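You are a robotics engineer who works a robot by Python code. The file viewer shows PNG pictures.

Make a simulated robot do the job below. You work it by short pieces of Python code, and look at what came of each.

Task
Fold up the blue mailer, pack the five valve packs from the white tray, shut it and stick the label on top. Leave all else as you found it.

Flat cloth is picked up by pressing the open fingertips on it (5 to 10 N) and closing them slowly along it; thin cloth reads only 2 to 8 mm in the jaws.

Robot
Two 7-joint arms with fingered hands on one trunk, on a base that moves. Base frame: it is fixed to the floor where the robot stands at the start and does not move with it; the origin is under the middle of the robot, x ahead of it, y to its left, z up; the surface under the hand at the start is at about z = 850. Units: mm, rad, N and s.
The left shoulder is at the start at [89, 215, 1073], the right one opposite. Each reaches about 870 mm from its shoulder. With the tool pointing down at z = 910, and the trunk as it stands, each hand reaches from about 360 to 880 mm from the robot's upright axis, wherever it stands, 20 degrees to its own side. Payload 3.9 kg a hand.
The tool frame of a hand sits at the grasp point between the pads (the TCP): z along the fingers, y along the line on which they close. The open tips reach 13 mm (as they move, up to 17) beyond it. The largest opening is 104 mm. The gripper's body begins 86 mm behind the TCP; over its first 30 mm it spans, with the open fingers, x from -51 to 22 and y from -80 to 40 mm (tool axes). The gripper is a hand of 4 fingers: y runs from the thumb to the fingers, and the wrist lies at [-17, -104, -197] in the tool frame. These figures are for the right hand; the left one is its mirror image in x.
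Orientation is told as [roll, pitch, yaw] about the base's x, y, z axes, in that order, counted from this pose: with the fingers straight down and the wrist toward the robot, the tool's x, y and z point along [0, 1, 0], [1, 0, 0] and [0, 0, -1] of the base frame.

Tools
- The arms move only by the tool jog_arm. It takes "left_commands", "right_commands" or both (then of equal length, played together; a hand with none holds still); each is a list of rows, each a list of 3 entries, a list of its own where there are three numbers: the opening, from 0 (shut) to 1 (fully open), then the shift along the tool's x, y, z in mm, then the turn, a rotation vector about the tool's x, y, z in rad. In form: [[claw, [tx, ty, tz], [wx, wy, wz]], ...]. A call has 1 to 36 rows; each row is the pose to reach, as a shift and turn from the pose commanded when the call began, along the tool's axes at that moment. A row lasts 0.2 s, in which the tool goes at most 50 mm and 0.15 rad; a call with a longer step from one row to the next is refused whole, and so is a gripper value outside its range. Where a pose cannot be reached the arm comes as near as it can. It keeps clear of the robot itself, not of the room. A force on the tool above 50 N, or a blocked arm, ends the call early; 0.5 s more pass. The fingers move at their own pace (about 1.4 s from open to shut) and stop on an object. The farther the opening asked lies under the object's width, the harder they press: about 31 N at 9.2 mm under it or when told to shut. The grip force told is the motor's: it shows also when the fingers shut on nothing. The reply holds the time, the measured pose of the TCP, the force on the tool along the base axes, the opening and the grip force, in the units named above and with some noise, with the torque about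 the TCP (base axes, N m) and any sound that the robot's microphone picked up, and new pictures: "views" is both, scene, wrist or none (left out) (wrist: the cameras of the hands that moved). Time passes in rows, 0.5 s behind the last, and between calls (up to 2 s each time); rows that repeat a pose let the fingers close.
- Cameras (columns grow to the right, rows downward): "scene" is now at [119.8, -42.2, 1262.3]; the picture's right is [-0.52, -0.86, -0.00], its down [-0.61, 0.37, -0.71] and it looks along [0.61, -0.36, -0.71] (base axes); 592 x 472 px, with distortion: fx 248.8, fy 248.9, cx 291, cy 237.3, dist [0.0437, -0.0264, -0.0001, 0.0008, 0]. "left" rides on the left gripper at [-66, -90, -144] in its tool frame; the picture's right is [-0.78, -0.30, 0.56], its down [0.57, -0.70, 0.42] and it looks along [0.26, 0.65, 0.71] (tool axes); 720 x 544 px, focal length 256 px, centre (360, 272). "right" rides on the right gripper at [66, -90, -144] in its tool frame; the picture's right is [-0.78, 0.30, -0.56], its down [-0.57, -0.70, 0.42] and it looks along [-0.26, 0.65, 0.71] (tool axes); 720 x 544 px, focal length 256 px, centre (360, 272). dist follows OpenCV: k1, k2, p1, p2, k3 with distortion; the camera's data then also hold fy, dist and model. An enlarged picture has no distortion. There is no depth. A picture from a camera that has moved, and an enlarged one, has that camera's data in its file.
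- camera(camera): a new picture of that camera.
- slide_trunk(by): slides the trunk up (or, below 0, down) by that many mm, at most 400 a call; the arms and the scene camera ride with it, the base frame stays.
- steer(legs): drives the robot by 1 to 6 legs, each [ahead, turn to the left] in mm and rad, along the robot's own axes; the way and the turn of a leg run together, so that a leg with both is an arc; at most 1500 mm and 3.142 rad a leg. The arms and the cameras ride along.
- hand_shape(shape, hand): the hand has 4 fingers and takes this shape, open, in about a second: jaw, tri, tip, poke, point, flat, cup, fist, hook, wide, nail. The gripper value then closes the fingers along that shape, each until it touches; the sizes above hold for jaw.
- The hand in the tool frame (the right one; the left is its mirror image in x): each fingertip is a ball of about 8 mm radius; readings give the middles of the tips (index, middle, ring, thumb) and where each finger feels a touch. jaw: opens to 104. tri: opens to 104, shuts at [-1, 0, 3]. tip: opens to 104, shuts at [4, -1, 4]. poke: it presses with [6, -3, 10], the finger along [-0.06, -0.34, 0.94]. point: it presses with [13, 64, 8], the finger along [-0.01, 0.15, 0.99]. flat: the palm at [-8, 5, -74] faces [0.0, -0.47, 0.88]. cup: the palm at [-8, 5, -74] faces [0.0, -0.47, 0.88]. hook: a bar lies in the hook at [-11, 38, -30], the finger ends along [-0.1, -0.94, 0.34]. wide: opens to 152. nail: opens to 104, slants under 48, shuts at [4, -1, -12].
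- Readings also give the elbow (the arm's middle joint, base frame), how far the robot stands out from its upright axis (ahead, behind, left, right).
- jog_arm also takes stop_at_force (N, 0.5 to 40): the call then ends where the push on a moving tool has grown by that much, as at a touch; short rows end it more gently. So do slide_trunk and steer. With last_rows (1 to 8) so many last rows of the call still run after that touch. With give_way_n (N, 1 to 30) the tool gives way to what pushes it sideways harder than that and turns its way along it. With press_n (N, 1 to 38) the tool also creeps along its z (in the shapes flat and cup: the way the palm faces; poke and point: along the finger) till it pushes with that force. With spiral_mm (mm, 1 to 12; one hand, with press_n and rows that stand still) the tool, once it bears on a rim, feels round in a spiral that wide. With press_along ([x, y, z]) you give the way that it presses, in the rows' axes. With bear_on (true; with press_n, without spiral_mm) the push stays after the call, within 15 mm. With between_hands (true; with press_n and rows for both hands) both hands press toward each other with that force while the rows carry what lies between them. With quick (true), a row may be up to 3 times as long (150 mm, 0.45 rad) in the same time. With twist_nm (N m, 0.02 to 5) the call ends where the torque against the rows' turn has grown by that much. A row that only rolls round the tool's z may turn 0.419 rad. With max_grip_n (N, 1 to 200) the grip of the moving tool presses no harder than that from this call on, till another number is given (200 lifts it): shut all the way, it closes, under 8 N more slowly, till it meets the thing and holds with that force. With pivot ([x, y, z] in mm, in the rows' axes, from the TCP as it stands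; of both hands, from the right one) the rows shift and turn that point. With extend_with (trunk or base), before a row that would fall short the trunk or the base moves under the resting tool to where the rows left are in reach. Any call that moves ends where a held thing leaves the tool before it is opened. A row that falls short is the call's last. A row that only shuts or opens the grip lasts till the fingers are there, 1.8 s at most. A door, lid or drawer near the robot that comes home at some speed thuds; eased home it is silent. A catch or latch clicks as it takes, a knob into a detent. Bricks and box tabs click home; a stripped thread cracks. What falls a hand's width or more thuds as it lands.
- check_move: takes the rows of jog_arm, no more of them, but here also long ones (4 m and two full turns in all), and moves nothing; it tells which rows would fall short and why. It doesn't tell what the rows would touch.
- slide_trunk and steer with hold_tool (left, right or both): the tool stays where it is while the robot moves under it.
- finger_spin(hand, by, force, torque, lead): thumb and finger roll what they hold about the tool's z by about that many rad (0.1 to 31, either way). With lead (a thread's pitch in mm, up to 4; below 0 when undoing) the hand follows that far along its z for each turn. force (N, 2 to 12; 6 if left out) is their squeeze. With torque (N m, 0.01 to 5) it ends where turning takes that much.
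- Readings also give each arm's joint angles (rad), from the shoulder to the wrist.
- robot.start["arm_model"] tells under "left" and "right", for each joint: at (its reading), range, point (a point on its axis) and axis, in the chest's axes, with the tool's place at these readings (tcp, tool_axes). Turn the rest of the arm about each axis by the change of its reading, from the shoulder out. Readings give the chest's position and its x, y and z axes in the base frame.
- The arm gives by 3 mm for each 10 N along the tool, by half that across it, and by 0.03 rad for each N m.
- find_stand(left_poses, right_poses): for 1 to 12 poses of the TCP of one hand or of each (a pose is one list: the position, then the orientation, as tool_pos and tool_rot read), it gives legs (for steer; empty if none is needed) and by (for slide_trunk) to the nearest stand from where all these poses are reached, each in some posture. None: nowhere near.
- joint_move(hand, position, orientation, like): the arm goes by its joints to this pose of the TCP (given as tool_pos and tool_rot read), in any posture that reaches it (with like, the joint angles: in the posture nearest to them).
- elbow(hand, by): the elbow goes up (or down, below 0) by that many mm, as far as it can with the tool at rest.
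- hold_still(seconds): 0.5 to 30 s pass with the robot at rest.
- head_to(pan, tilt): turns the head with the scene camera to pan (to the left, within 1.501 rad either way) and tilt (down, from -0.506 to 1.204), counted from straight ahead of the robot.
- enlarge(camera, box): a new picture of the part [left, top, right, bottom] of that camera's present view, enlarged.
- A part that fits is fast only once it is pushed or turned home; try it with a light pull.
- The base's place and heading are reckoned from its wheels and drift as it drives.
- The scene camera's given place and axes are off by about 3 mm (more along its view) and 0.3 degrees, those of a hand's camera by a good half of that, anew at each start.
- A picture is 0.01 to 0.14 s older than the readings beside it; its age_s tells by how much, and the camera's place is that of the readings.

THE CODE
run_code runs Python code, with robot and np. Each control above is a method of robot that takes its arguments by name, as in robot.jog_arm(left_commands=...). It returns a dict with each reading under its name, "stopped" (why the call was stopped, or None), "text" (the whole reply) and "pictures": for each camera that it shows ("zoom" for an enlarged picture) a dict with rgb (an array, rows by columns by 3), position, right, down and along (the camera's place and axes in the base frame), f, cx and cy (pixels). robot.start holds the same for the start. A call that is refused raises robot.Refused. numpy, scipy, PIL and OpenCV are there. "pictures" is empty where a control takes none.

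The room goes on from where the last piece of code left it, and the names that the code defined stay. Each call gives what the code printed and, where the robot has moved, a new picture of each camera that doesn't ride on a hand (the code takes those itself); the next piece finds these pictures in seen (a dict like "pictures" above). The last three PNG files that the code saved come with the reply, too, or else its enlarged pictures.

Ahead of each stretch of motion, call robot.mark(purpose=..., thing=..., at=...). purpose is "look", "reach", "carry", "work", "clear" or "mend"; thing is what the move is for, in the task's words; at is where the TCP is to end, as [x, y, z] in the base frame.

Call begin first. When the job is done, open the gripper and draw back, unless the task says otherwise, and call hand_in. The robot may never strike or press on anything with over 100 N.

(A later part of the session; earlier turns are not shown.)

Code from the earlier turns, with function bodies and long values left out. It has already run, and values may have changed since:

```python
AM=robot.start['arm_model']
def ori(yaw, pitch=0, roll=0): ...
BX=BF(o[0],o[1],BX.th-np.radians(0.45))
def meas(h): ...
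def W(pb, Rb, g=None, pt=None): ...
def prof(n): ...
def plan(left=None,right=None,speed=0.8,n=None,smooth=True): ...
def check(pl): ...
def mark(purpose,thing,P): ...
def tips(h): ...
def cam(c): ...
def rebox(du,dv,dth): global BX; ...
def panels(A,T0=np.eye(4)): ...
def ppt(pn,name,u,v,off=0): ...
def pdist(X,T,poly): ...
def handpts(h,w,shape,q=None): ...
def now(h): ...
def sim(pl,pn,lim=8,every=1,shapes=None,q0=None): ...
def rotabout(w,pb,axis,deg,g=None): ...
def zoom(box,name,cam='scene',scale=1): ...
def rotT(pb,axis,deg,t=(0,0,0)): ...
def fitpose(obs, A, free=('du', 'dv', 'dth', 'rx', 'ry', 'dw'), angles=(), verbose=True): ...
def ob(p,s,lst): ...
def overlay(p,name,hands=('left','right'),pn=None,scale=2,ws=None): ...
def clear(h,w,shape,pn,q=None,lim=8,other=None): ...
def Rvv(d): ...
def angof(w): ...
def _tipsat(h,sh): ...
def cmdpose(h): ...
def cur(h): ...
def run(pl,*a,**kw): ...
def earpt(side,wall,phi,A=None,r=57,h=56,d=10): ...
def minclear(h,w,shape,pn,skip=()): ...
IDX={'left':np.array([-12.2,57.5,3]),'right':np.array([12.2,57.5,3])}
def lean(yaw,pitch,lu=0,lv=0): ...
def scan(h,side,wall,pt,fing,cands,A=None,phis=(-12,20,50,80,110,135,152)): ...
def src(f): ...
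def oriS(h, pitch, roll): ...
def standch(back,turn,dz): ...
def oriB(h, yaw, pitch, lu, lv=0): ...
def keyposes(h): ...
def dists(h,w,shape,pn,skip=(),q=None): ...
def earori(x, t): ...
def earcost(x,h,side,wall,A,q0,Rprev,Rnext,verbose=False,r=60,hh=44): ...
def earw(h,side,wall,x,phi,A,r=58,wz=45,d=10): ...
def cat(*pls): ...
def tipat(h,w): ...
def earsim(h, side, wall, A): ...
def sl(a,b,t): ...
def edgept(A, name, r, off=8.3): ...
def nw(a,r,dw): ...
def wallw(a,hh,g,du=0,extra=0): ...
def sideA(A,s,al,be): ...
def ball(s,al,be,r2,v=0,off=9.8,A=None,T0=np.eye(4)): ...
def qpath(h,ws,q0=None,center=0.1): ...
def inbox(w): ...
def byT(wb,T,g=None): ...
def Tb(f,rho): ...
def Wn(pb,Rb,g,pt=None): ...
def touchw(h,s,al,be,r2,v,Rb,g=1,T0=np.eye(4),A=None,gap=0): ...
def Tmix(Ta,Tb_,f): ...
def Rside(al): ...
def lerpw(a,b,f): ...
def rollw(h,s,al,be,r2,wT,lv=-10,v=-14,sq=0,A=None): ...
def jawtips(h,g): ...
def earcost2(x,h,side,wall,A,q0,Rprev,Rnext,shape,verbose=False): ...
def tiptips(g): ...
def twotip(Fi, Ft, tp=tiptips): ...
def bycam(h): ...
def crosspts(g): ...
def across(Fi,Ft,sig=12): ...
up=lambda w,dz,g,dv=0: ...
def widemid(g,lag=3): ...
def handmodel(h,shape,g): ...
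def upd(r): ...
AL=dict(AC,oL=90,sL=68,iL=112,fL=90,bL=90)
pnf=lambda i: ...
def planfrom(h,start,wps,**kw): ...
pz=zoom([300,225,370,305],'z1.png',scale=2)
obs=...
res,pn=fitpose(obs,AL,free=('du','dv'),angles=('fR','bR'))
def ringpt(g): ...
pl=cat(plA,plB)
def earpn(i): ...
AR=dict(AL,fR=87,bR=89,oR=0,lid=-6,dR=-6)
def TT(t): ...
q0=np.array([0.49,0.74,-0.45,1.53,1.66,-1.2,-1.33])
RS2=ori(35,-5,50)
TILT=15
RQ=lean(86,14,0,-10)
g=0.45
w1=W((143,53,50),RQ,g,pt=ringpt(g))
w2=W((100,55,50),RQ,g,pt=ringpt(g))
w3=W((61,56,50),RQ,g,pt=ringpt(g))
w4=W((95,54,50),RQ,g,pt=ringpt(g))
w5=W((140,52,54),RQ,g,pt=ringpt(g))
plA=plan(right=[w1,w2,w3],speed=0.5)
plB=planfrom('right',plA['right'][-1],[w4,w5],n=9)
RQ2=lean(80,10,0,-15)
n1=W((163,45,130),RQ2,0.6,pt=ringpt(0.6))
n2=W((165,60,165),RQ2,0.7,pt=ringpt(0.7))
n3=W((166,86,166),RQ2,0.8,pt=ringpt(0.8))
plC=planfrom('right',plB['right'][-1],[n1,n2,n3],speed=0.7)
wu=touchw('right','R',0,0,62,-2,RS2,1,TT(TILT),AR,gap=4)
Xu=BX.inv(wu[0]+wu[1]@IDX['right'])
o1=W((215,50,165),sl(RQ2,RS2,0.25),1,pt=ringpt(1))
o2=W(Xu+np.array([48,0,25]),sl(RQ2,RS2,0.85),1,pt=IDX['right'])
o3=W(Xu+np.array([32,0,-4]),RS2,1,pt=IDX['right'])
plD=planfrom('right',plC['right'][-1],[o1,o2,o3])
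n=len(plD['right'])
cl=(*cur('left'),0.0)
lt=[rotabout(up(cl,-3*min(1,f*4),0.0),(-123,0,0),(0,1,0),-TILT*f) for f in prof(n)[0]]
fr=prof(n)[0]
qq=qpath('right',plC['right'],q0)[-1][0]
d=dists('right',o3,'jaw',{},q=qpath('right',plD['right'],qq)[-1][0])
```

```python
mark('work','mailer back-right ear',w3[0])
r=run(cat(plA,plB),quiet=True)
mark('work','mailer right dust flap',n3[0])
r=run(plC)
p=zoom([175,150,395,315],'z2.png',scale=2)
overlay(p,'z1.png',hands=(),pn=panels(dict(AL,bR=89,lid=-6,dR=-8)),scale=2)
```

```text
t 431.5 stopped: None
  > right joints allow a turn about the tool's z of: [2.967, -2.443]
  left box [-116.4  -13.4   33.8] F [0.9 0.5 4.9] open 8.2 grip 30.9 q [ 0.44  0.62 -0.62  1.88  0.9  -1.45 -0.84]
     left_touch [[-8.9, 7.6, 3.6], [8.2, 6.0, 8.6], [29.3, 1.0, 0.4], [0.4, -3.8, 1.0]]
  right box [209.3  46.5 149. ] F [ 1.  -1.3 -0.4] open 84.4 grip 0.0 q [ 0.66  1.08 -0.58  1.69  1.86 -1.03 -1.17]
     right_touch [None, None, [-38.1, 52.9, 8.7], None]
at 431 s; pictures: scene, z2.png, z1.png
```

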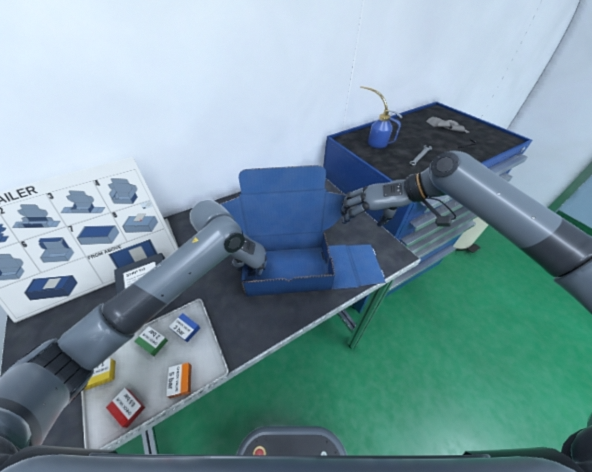

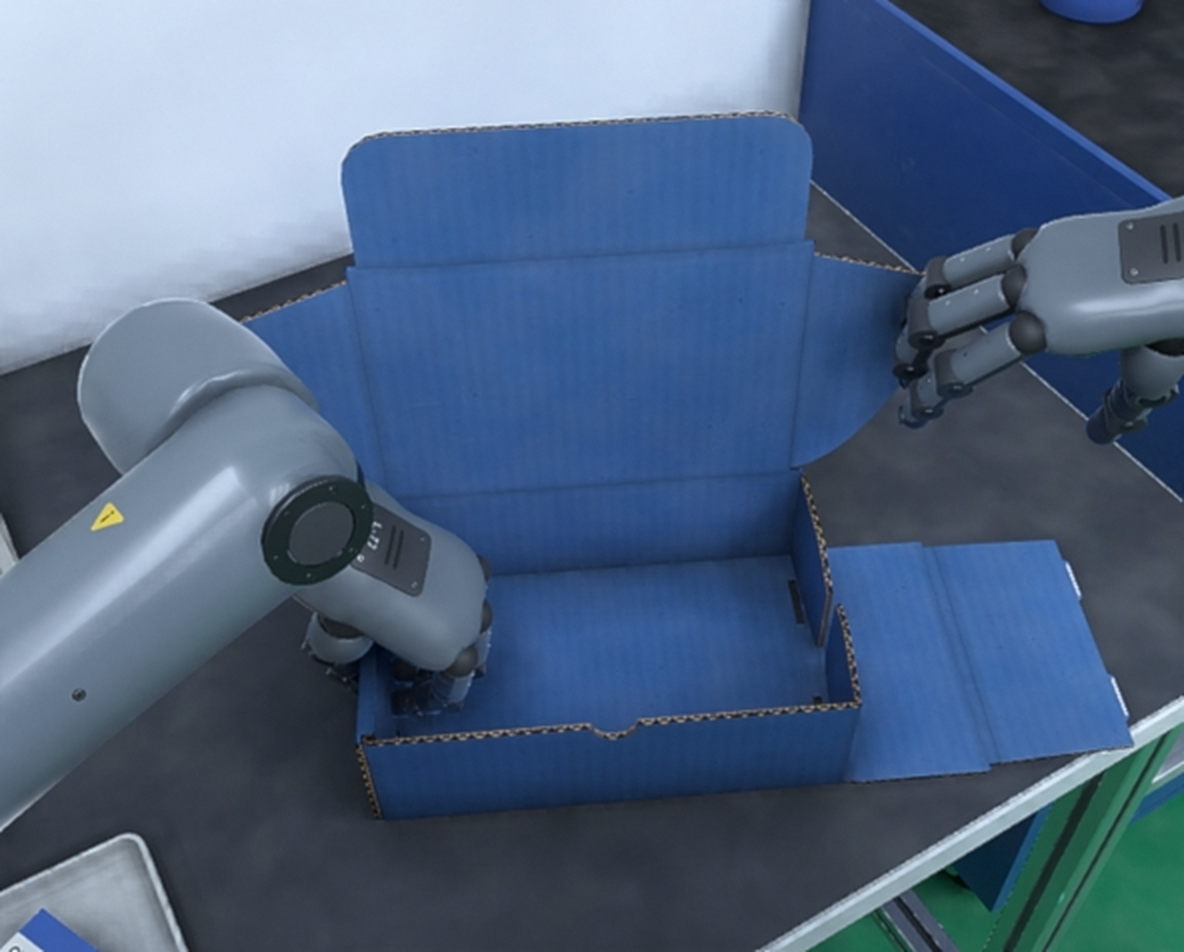

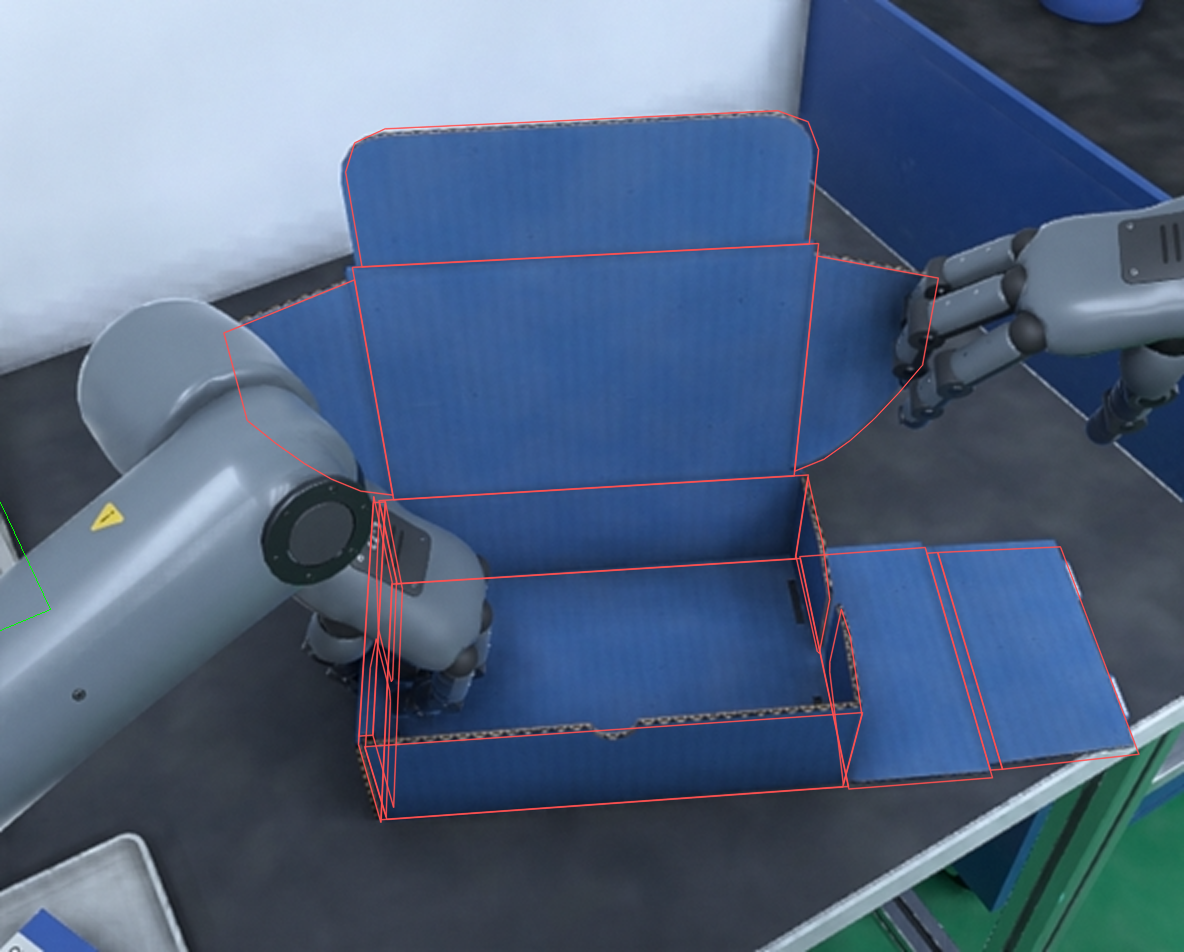

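```python
mark('reach','mailer right side flap',wu[0])
r=run(plD)
p=zoom([175,130,435,325],'z2.png',scale=2)
overlay(p,'z1.png',hands=(),pn=panels(sideA(AR,'R',0,0),TT(TILT)),scale=2)
pr=cam('right');overlay(pr,'r.png',hands=(),pn=panels(sideA(AR,'R',0,0),TT(TILT)),scale=1.6)
print(tips('right').round(1))
```

```text
t 435.0 stopped: None
  > left joints allow a turn about the tool's z of: [3.491, -1.745]
  > right joints allow a turn about the tool's z of: [2.618, -0.349]
  right box [336.5 -46.6  70.4] F [ 0.7 -0.1  1. ] open 102.9 grip 0.1 q [ 0.63  1.06 -0.65  1.07  2.24 -1.43 -0.51]
  left box [-124.8  -14.    30.7] F [ 3.4 -0.2  9.7] open 7.4 grip 30.7 q [ 0.31  0.65 -0.47  1.9   1.1  -1.31 -1.01]
     left_touch [[-8.5, 6.8, 2.7], [11.2, 5.1, 2.4], [29.4, 2.4, 1.1], [0.9, -3.4, 2.7]]
[[294.1  -3.7  72.8]
 [305.8   3.7  54.9]
 [321.4  12.6  37.5]
 [370.7 -95.7  74.1]]
at 435 s; pictures: scene, z2.png, z1.png, r.png
```

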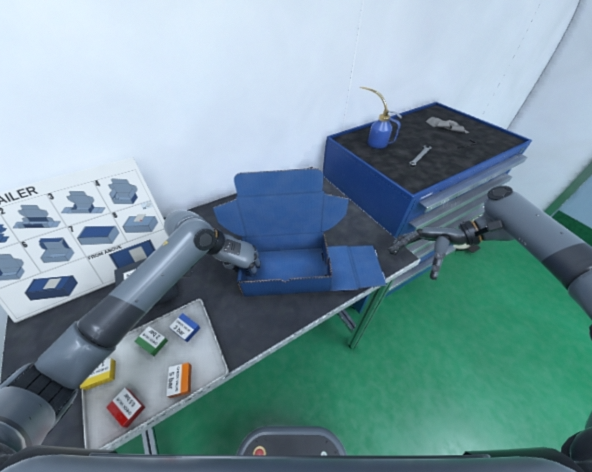

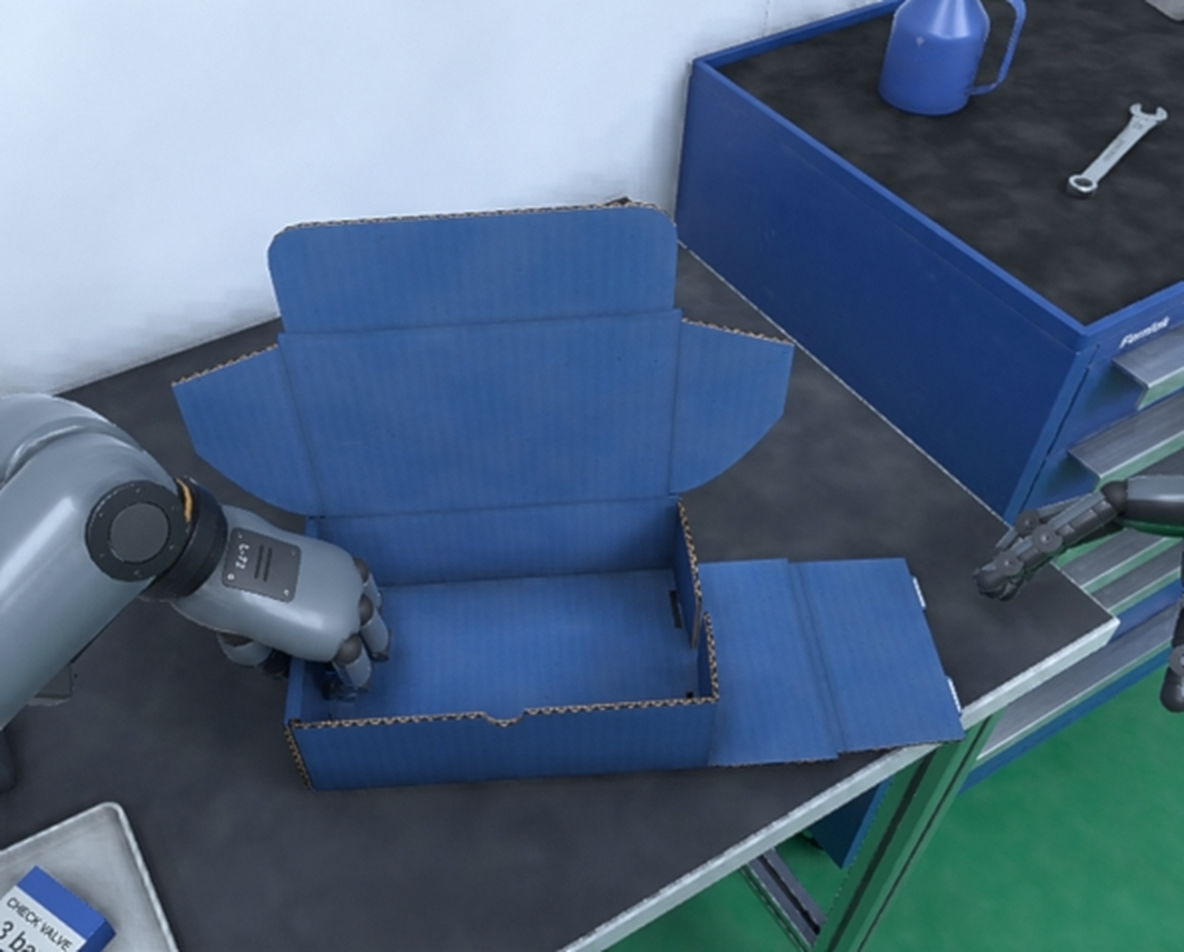

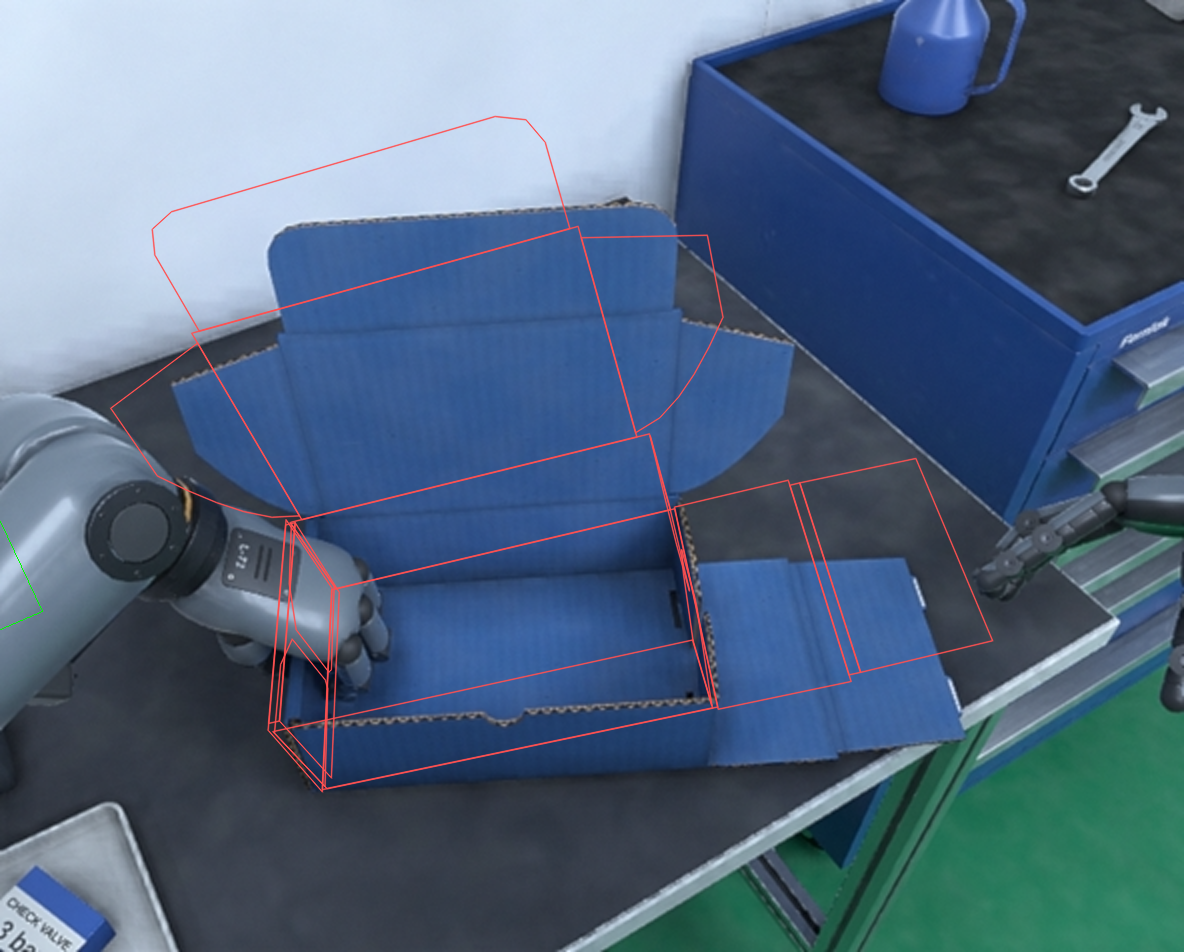

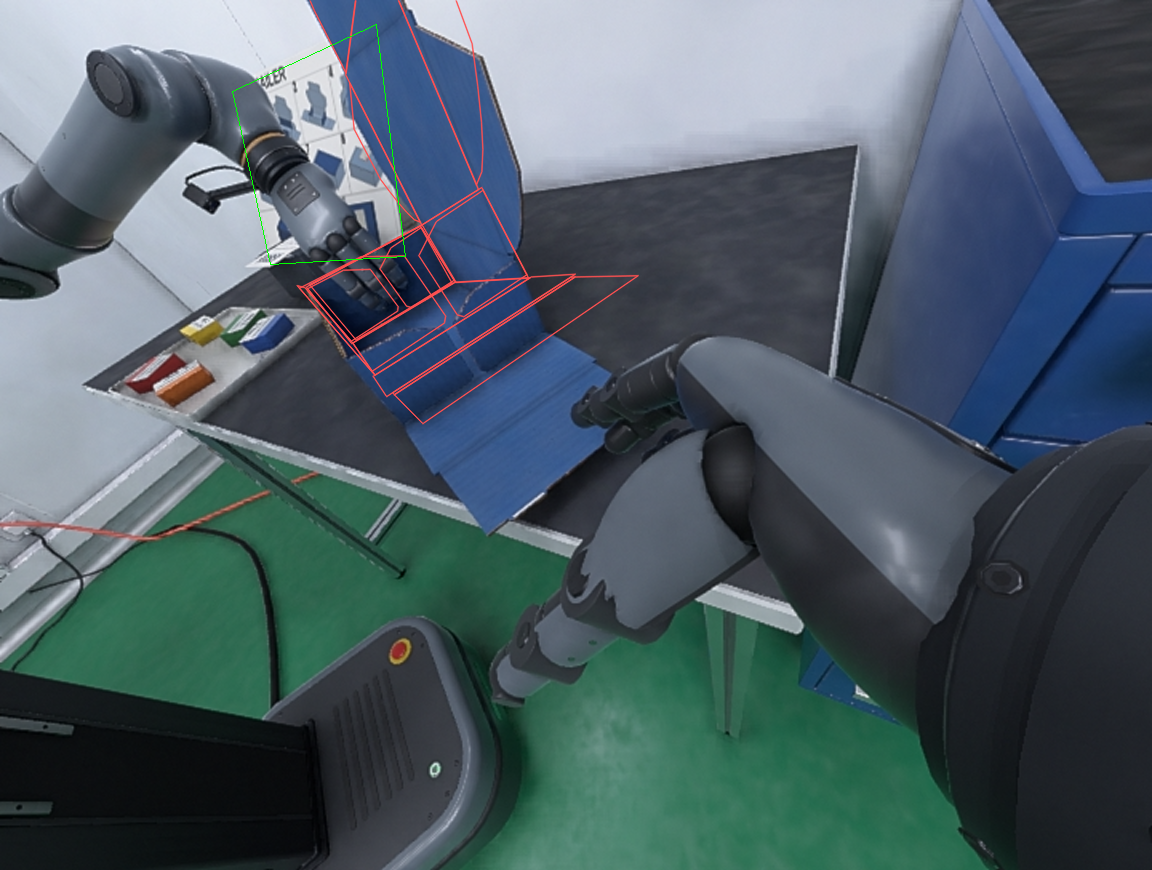

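```python
obs=ob(p,2,[((963,739),'iR',(278,-71.5),0),((906,559),'iR',(278,71.5),0),((838,757),'oR',(197.5,-78.5),0),((790,559),'oR',(197.5,78.5),0),((709,765),'oR',(121.5,-78.5),0),
 ((716,700),'front',(118.5,-153),0),((484,714),'front',(-10.5,-153),0),((525,712),'front',(10.5,-153),0),((293,724),'front',(-118.5,-153),0),((310,787),'oL',(-121.5,-78.5),0),((671,569),'base',(117,75.5),1.5),((681,310),'lid',(110.5,304),0),((278,334),'lid',(-110.5,304),0),
 ((679,497),'back',(118.5,153),0),((794,345),'dR',(176,274),0),((173,384),'dL',(-176,274),0)])
res,pn=fitpose(obs,AR,free=('du','dv','dth'),angles=('front','back','lid','dR','dL','oR'))
rebox(res['du'],res['dv'],res['dth'])
for k in ('front','back','lid','dR','dL'): AR[k]=float(res[k])
cl=(*cur('left'),0.0);print(inbox(cl)[0],BX.inv(meas('left')[0]))
cd=up(cl,-9,0.0)
lt=[up(cl,-4.5,0.0),cd,cd]
pv=np.array([-122,0,0.])+ (inbox(cd)[0]-BX.inv(meas('left')[0]))*np.array([0,0,1])
lt+=[rotabout(cd,pv,(0,1,0),-TILT*f) for f in prof(6)[0]]
lt=[(w[0]+BX.M@np.array([-1.5*max(0,(i-2)/6),0,0]),w[1],0.0) for i,w in enumerate(lt)]
print([inbox(w)[0].round(1) for w in lt])
d=dists('left',lt[-1],'jaw',{},q=qpath('left',lt)[-1][0]);print({k:(round(v[0]),str(v[1])) for k,v in d.items()})
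check({'left':lt})
```

```text
{'du': -5.93, 'dv': -1.21, 'dth': -1.39, 'front': 88.91, 'back': 88.89, 'lid': 1.5, 'dR': -5.83, 'dL': 6.58, 'oR': 4.76} res [-1.2 -1.7 -4.9 -1.6 -3.7  0.8 -6.3  0.7 -0.8  2.8  0.8  1.3  2.5 -0.4
  0.5 -0.3  0.8 -0.8 -0.5  1.4 -2.7  2.6  5.1  2.7  6.1 -2.4 -0.2  0.3
  0.5 -0.3  4.   0.2]
BX [ 508.82944353 -247.20044354  850.        ] -25.26999999999999
[-121.10135383  -16.32817969   28.25604163] [-118.56958876  -15.64177577   30.7       ]
[array([-121.1,  -16.3,   23.8]), array([-121.1,  -16.3,   19.3]), array([-121.1,  -16.3,   19.3]), array([-122.1,  -16.3,   19.3]), array([-123.8,  -16.3,   19.2]), array([-126.2,  -16.3,   19.1]), array([-128.3,  -16.3,   18.8]), array([-129.7,  -16.3,   18.6]), array([-130.6,  -16.3,   18.4])]
{'cabinet': (526, 'ring2'), 'disp': (40, 'cam0'), 'tray': (58, 'thumb2'), 'handles': (558, 'ring2'), 'WALL': (263, 'fore0'), 'sheet': (128, 'fore0')}
rows [9]
every row is in reach
left fingertips at the last pose, as now bent (base frame): [[537.0, -129.0, 867.0], [554.0, -137.0, 870.0], [571.0, -144.0, 876.0], [555.0, -116.0, 865.0]]
at 435 s; pictures: scene
```

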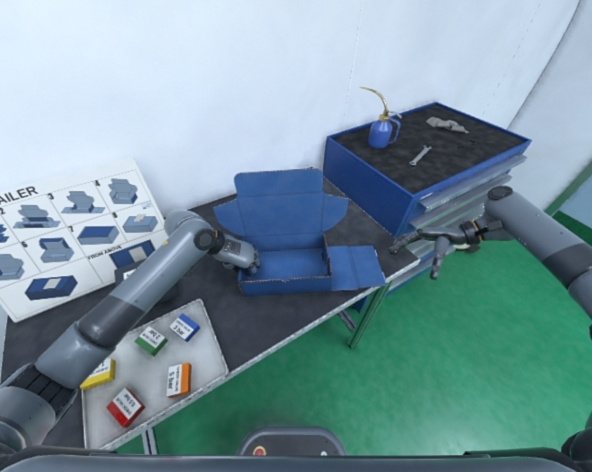

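```python
res,pn=fitpose(obs,AR,free=('du','dv','dth','ry','dw','rx'),angles=('front','back','lid','dR','dL','oR'))
print(ppt(pn,'base',-121.5,0),ppt(pn,'base',121.5,0),ppt(pn,'iR',278,0))
```

```text
{'du': 1.86, 'dv': -0.02, 'dth': -0.77, 'ry': -2.22, 'dw': 3.01, 'rx': -0.33, 'front': 87.03, 'back': 92.41, 'lid': -2.34, 'dR': -0.5, 'dL': 1.55, 'oR': 0.49} res [ 1.7  0.1 -0.5  0.  -1.2  0.3 -2.1 -0.2  1.   0.1  0.   0.2  0.2 -0.2
 -1.6 -0.3 -1.2  0.4  0.7  0.5  0.8 -0.8  0.2  0.1  0.4 -0.   1.  -0.2
 -0.2  0.1  0.7  0.1]
[-119.59830319    1.60514404   -0.19171419] [123.19799926  -1.62951072   9.21533234] [279.51000742  -3.704253    16.59784893]
at 435 s; pictures: none, as the robot has not moved
```

```python
rebox(res['du'],res['dv'],res['dth'])
AR.update(front=87.5,back=91.3,lid=-2.3,dR=-0.5,dL=1.5)
cl=(*cur('left'),0.0);cd=up(cl,-8,0.0)
pv=np.array([-122,0,0.])+ (inbox(cd)[0]-BX.inv(meas('left')[0]))*np.array([0,0,1])
lt=[up(cl,-4,0.0),cd]+[rotabout(cd,pv,(0,1,0),-13*f) for f in prof(6)[0]]
lt=[(w[0]+BX.M@np.array([-1.0*max(0,(i-1)/6),0,0]),w[1],0.0) for i,w in enumerate(lt)]
mark('work','mailer',lt[-1][0])
r=run({'left':lt})
p=zoom([175,130,435,325],'z2.png',scale=2)
overlay(p,'z1.png',hands=(),pn=panels(sideA(AR,'R',0,0),TT(TILT)),scale=2)
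pr=cam('right');overlay(pr,'r.png',hands=(),pn=panels(sideA(AR,'R',0,0),TT(TILT)),scale=1.6)
```

```text
BX [ 508.01735237 -248.87391536  850.        ] -26.03999999999999
t 436.8 stopped: None
  > left joints allow a turn about the tool's z of: [3.84, -1.571]
  left box [-124.9  -17.    30.5] F [ 3.   0.3 20. ] open 7.8 grip 30.6 q [ 0.22  0.64 -0.32  1.84  1.34 -1.23 -1.22]
     left_touch [[-7.8, 9.9, 2.7], [11.3, 7.5, 4.5], [30.4, 7.4, 0.6], [2.5, -0.3, 1.2]]
  right box [341.9 -33.2  72.6] F [-0.8 -0.4  0.4] open 102.9 grip 0.0 q [ 0.63  1.06 -0.65  1.07  2.24 -1.43 -0.51]
at 437 s; pictures: scene, z2.png, z1.png, r.png
```

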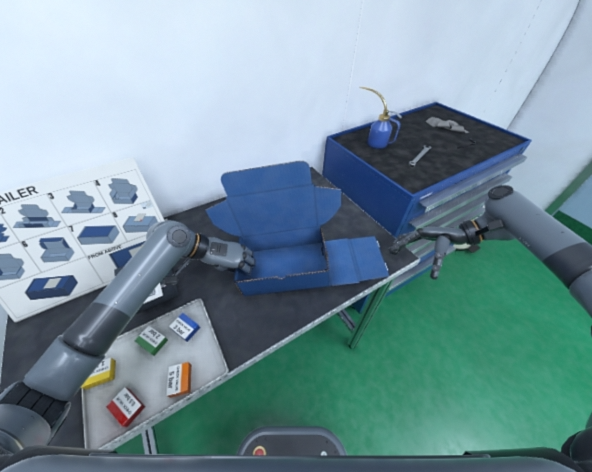

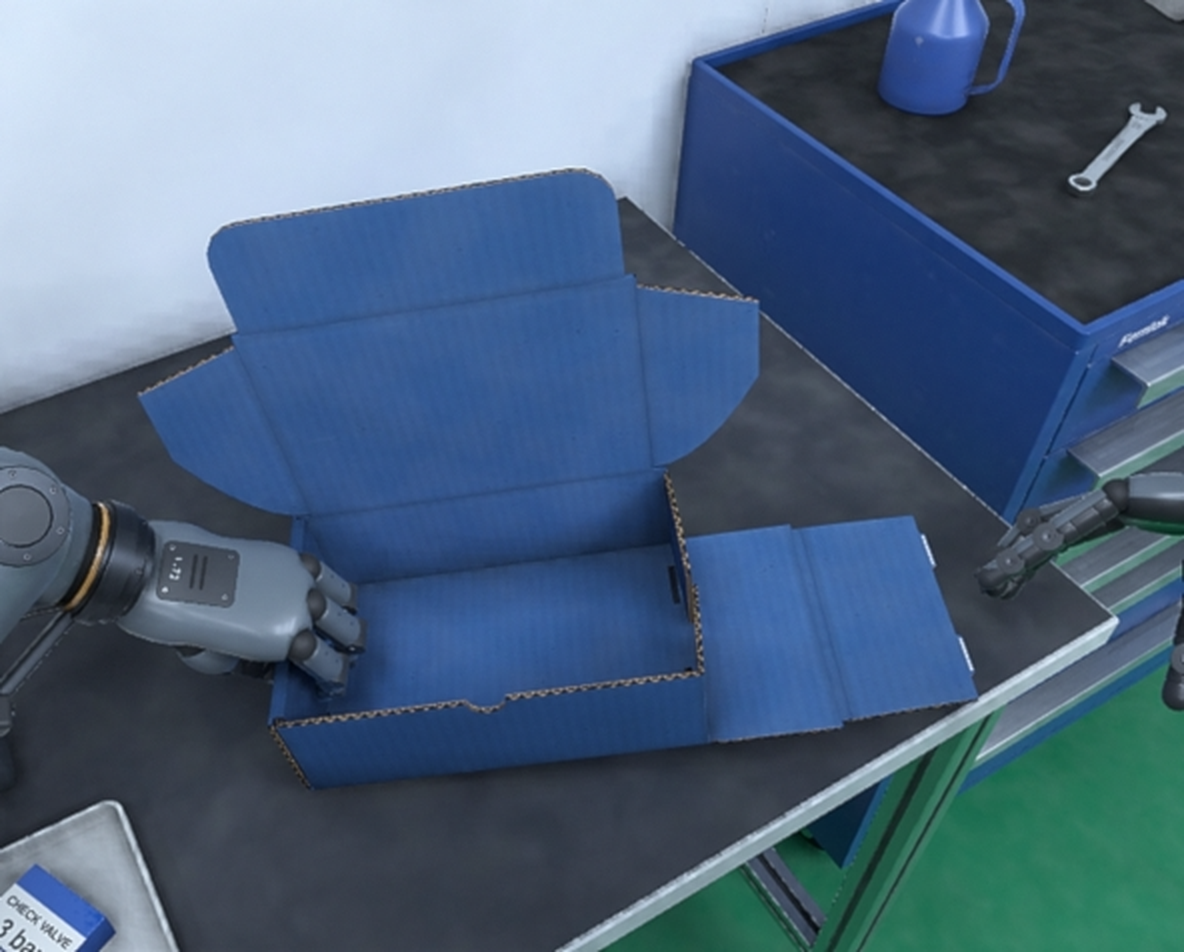

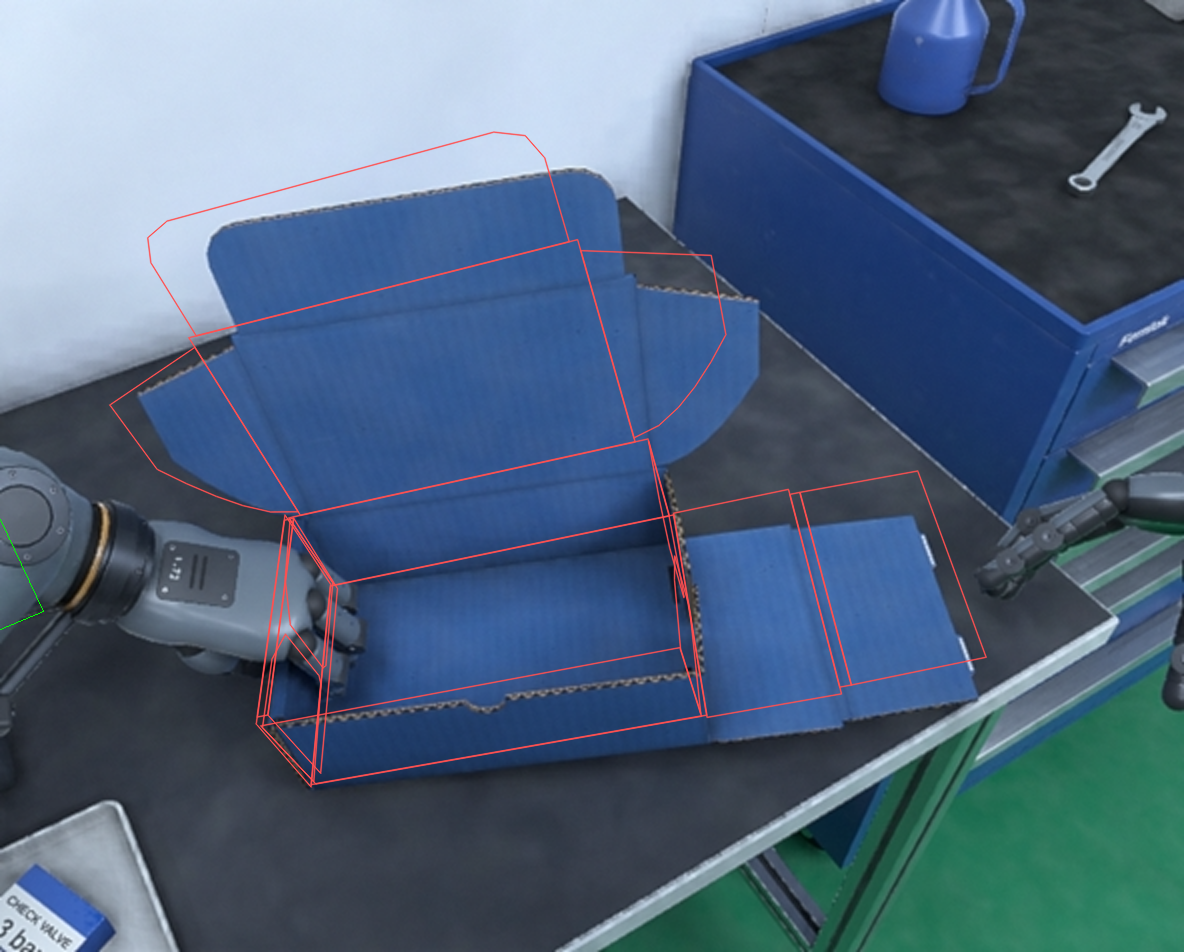

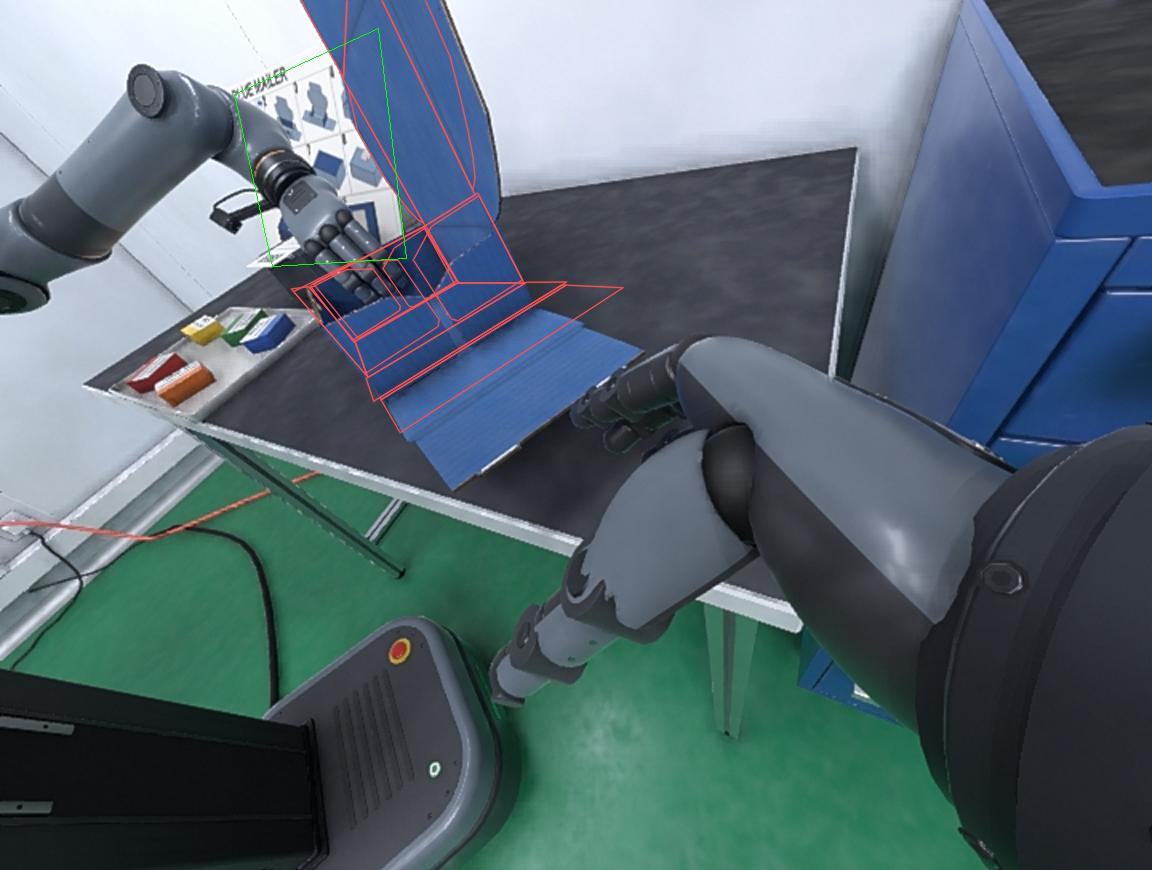

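```python
cl=(*cur('left'),0.0)
w=rotabout(cl,inbox(cl)[0],(0,1,0),-3);w=(w[0]+BX.M@np.array([-3.5,0,-0.3]),w[1],0.0)
mark('work','mailer',w[0])
r=run(plan(left=[w],n=3))
p=zoom([175,130,435,325],'z2.png',scale=2)
overlay(p,'z1.png',hands=(),pn=panels(sideA(AR,'R',0,0),TT(TILT)),scale=2)
pr=cam('right');overlay(pr,'r.png',hands=(),pn=panels(sideA(AR,'R',0,0),TT(TILT)),scale=1.6)
```

```text
t 437.8 stopped: None
  > left joints allow a turn about the tool's z of: [3.84, -1.571]
  left box [-130.2  -17.    29. ] F [ 3.3 -0.8 19.9] open 7.9 grip 31.0 q [ 0.21  0.63 -0.29  1.82  1.4  -1.23 -1.27]
     left_touch [[-8.7, 10.1, 3.5], [10.9, 9.1, 4.4], [30.4, 7.3, 0.6], [1.9, 0.0, 1.9]]
  right box [342.1 -33.2  72.6] F [-0.7 -0.2  0.6] open 102.9 grip 0.1 q [ 0.63  1.06 -0.65  1.07  2.24 -1.43 -0.51]
at 438 s; pictures: scene, z2.png, z1.png, r.png
```

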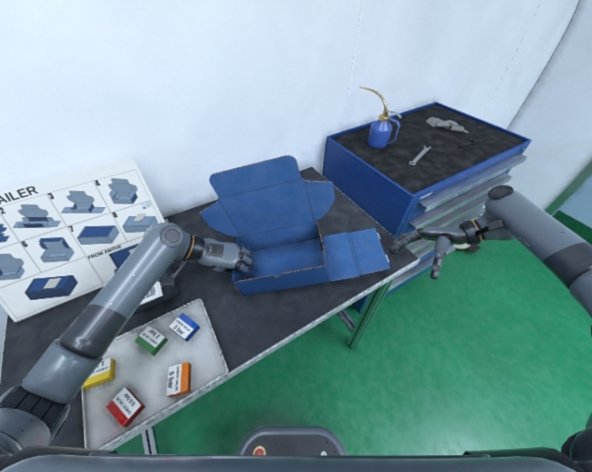

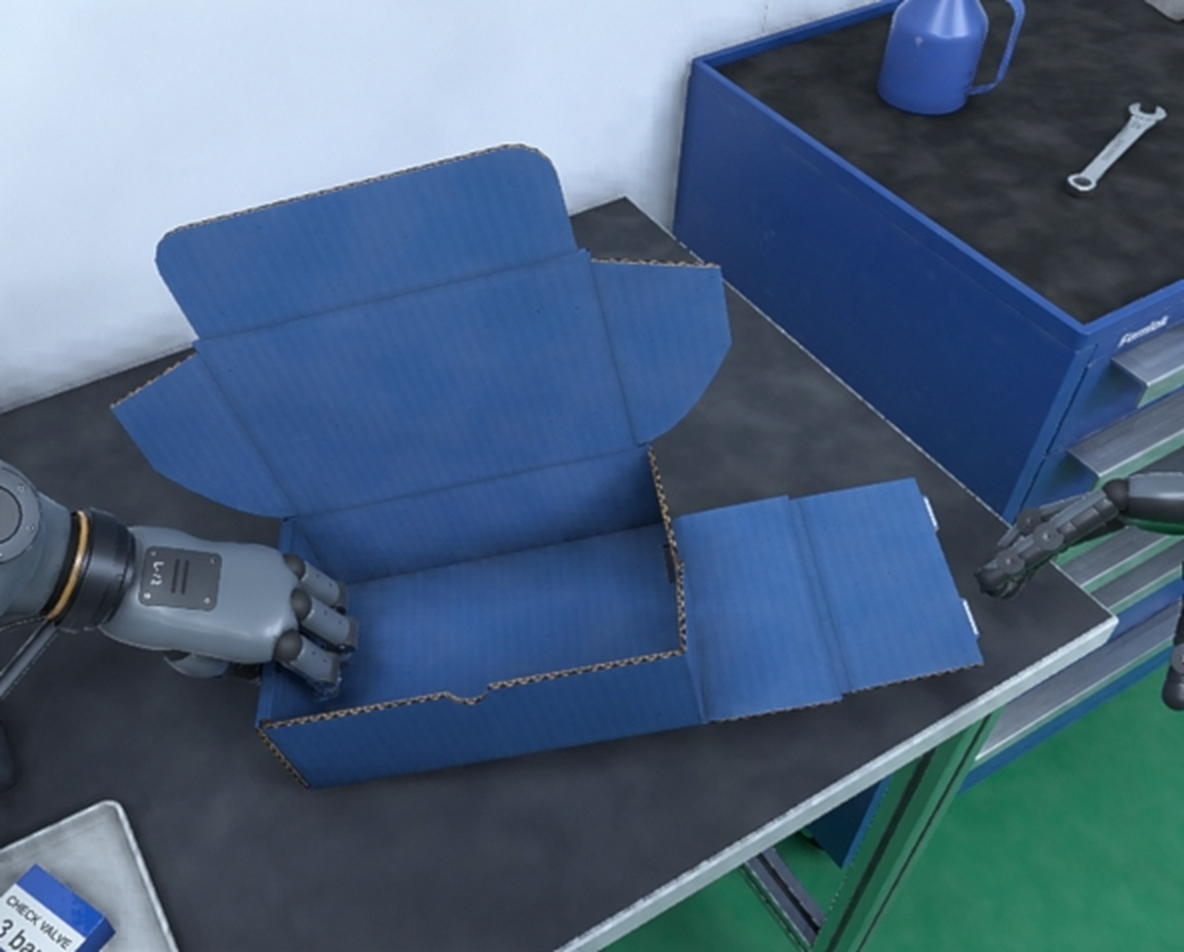

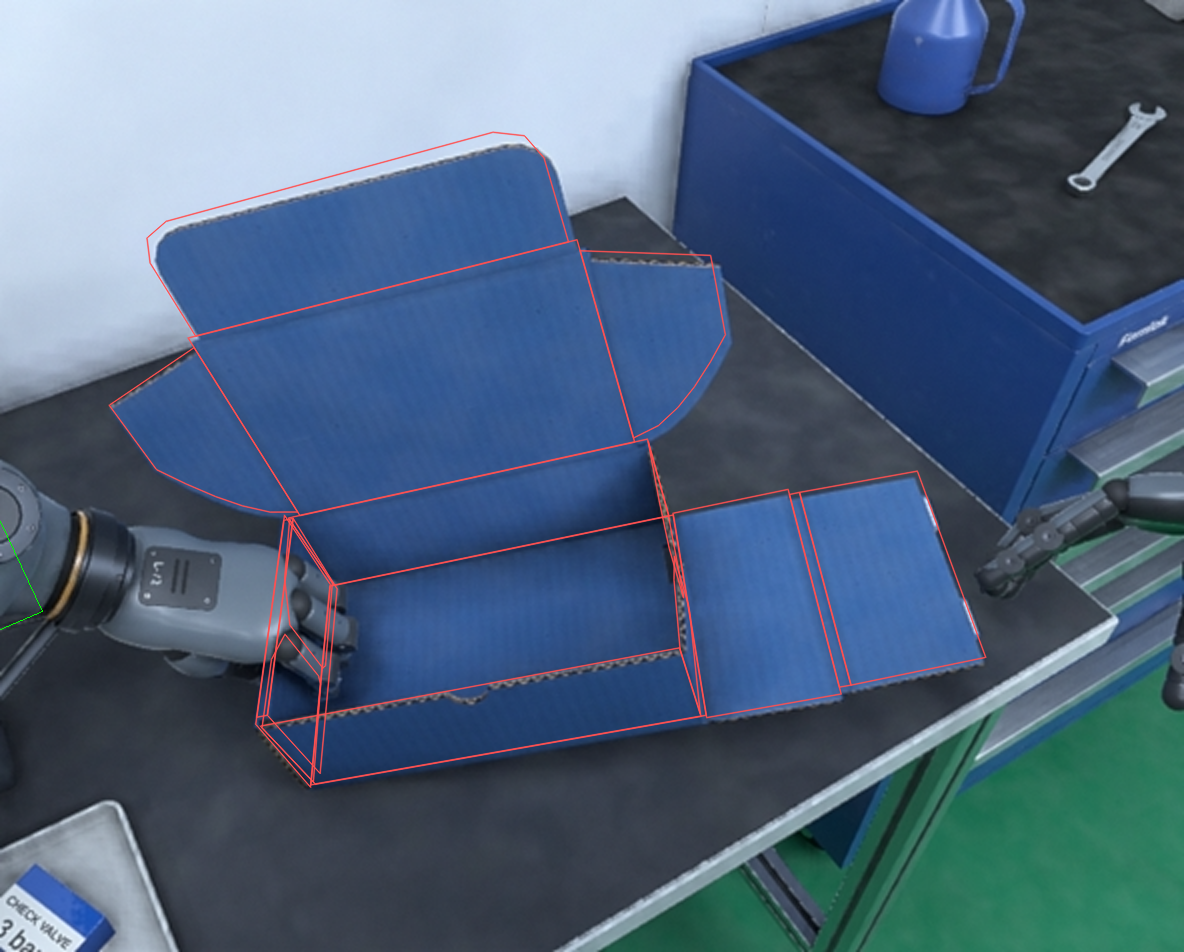

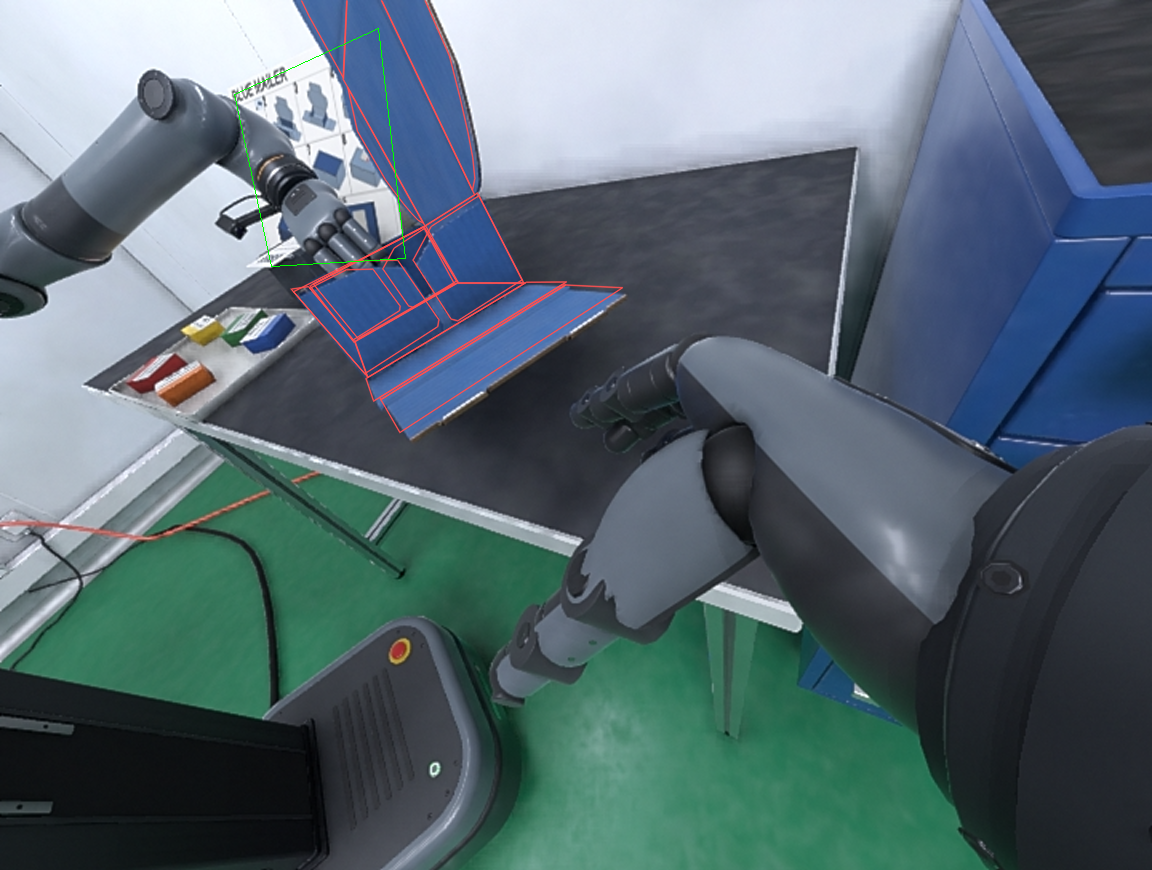

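```python
RFIN=ori(90,45,-5)
AR.update(fR=86,bR=88)
ks=[(14.3,0,0,0.0,4),(12,9,0,0.0,0),(8,23,0,0.12,0),(4,40,0,0.35,0),(0,57,2,0.6,0),(0,74,5,0.82,0),(0,90,10,1.0,0)]
ws=[touchw('right','R',al,be,60,-4,sl(RS2,RFIN,f),1,TT(t),AR,gap=gp) for t,al,be,f,gp in ks]
for w in ws: print(BX.inv(w[0]+w[1]@IDX['right']).round(0))
plE=plan(right=[ws[0]],n=4)
plF=planfrom('right',plE['right'][-1],ws[1:],speed=0.45);n=len(plF['right']);print(n)
# progress of each row along the key list
keyP=np.array([w[0]+w[1]@IDX['right'] for w in ws]);rowP=np.array([w[0]+w[1]@IDX['right'] for w in plF['right']])
ss=np.linspace(0,len(ks)-1,400);kp=np.stack([np.interp(ss,np.arange(len(ks)),keyP[:,k]) for k in range(3)],1)
sr=np.array([ss[np.argmin(np.linalg.norm(kp-x,axis=1))] for x in rowP])
K=np.array(ks);tr,ar,br=[np.interp(sr,np.arange(len(ks)),K[:,k]) for k in range(3)]
print(tr.round(1),ar.round(0))
cl=(*cur('left'),0.0);clb=inbox(cl);print(clb[0])
lend=rotabout(cl,clb[0],(0,1,0),27);lend=(BX.p([-118.3,clb[0][1],23]),lend[1],0.0)
fl=np.clip(1-tr/14.3,0,1)
fo=np.minimum(fl,np.cumsum(np.full(n,0.13/np.radians(27))))
plF['left']=[(cl[0]+(lend[0]-cl[0])*a,sl(cl[1],lend[1],b),0.0) for a,b in zip(fl,fo)]
sim(plE,panels(sideA(AR,'R',0,0),TT(14.3)),lim=4)
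qq=qpath('right',plE['right'])[-1][0]
sim({'right':plF['right']},lambda i:panels(sideA(AR,'R',ar[i],br[i]),TT(tr[i])),lim=-2,q0={'right':qq})
print([q.round(2).tolist() for q,e in qpath('right',plF['right'],qq)][::3])
```

```text
[259.  -6.  72.]
[257.  -6.  86.]
[250.  -6.  96.]
[233.  -5. 109.]
[207.  -5. 116.]
[166.  -5. 137.]
[122.  -4. 143.]
23
[13.2 11.1  9.5  8.1  7.2  6.4  5.5  4.6  3.8  3.1  2.3  1.6  0.7  0.
  0.   0.   0.   0.   0.   0.   0.   0.   0. ] [ 4. 12. 18. 23. 26. 30. 33. 37. 41. 44. 47. 50. 54. 58. 61. 65. 69. 74.
 77. 82. 86. 89. 90.]
[-134.11835008  -17.95913925   19.00474304]
3 r iR/index1:4  [ 0.39  0.97 -0.33  1.35  1.99 -1.4  -0.31]
22 r   [ 0.41  0.54 -0.06  1.35  1.97 -1.51 -1.45]
[[0.37, 0.96, -0.29, 1.37, 1.97, -1.41, -0.28], [0.34, 0.91, -0.2, 1.4, 1.95, -1.43, -0.39], [0.32, 0.85, -0.14, 1.4, 1.94, -1.45, -0.58], [0.32, 0.79, -0.09, 1.38, 1.95, -1.46, -0.77], [0.34, 0.72, -0.06, 1.35, 1.95, -1.49, -0.96], [0.35, 0.67, -0.05, 1.35, 1.97, -1.5, -1.13], [0.38, 0.6, -0.04, 1.36, 1.97, -1.5, -1.29], [0.41, 0.54, -0.06, 1.35, 1.97, -1.51, -1.43]]
at 438 s; pictures: none, as the robot has not moved
```

```python
lend=(BX.p([-117,clb[0][1]+1,23]),lend[1],0.0)
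plF['left']=[(cl[0]+(lend[0]-cl[0])*a,sl(cl[1],lend[1],b),0.0) for a,b in zip(fl,fo)]
plE['left']=[cl]*len(plE['right'])
full=cat(plE,plF)
mark('work','mailer right side flap',plF['right'][-1][0])
r=run({h:v[:4+17] for h,v in full.items()})
p=zoom([175,130,435,325],'z2.png',scale=2)
overlay(p,'z1.png',hands=(),pn=panels(sideA(AR,'R',69,4)),scale=2)
pr=cam('right');overlay(pr,'r.png',hands=(),pn=panels(sideA(AR,'R',69,4)),scale=1.6)
```

```text
t 443.1 stopped: None
  > left joints allow a turn about the tool's z of: [2.967, -2.094]
  > right joints allow a turn about the tool's z of: [1.047, -1.92]
  right box [225.2  -9.5  94.3] F [ 1.  -0.3  0. ] open 103.9 grip 0.0 q [ 0.46  0.91 -0.4   1.3   2.34 -1.32 -1.34]
     right_touch [[17.8, 66.8, 5.9], None, None, None]
  left box [-118.6  -16.7   30.3] F [-6.4 -3.3 18.5] open 6.7 grip 31.2 q [ 0.4   0.64 -0.59  1.89  0.94 -1.39 -0.89]
     left_touch [[-7.9, 6.9, 2.8], [9.3, 5.8, 5.9], [29.1, 1.8, 1.3], [1.8, -3.9, 1.1]]
at 443 s; pictures: scene, z2.png, z1.png, r.png
```

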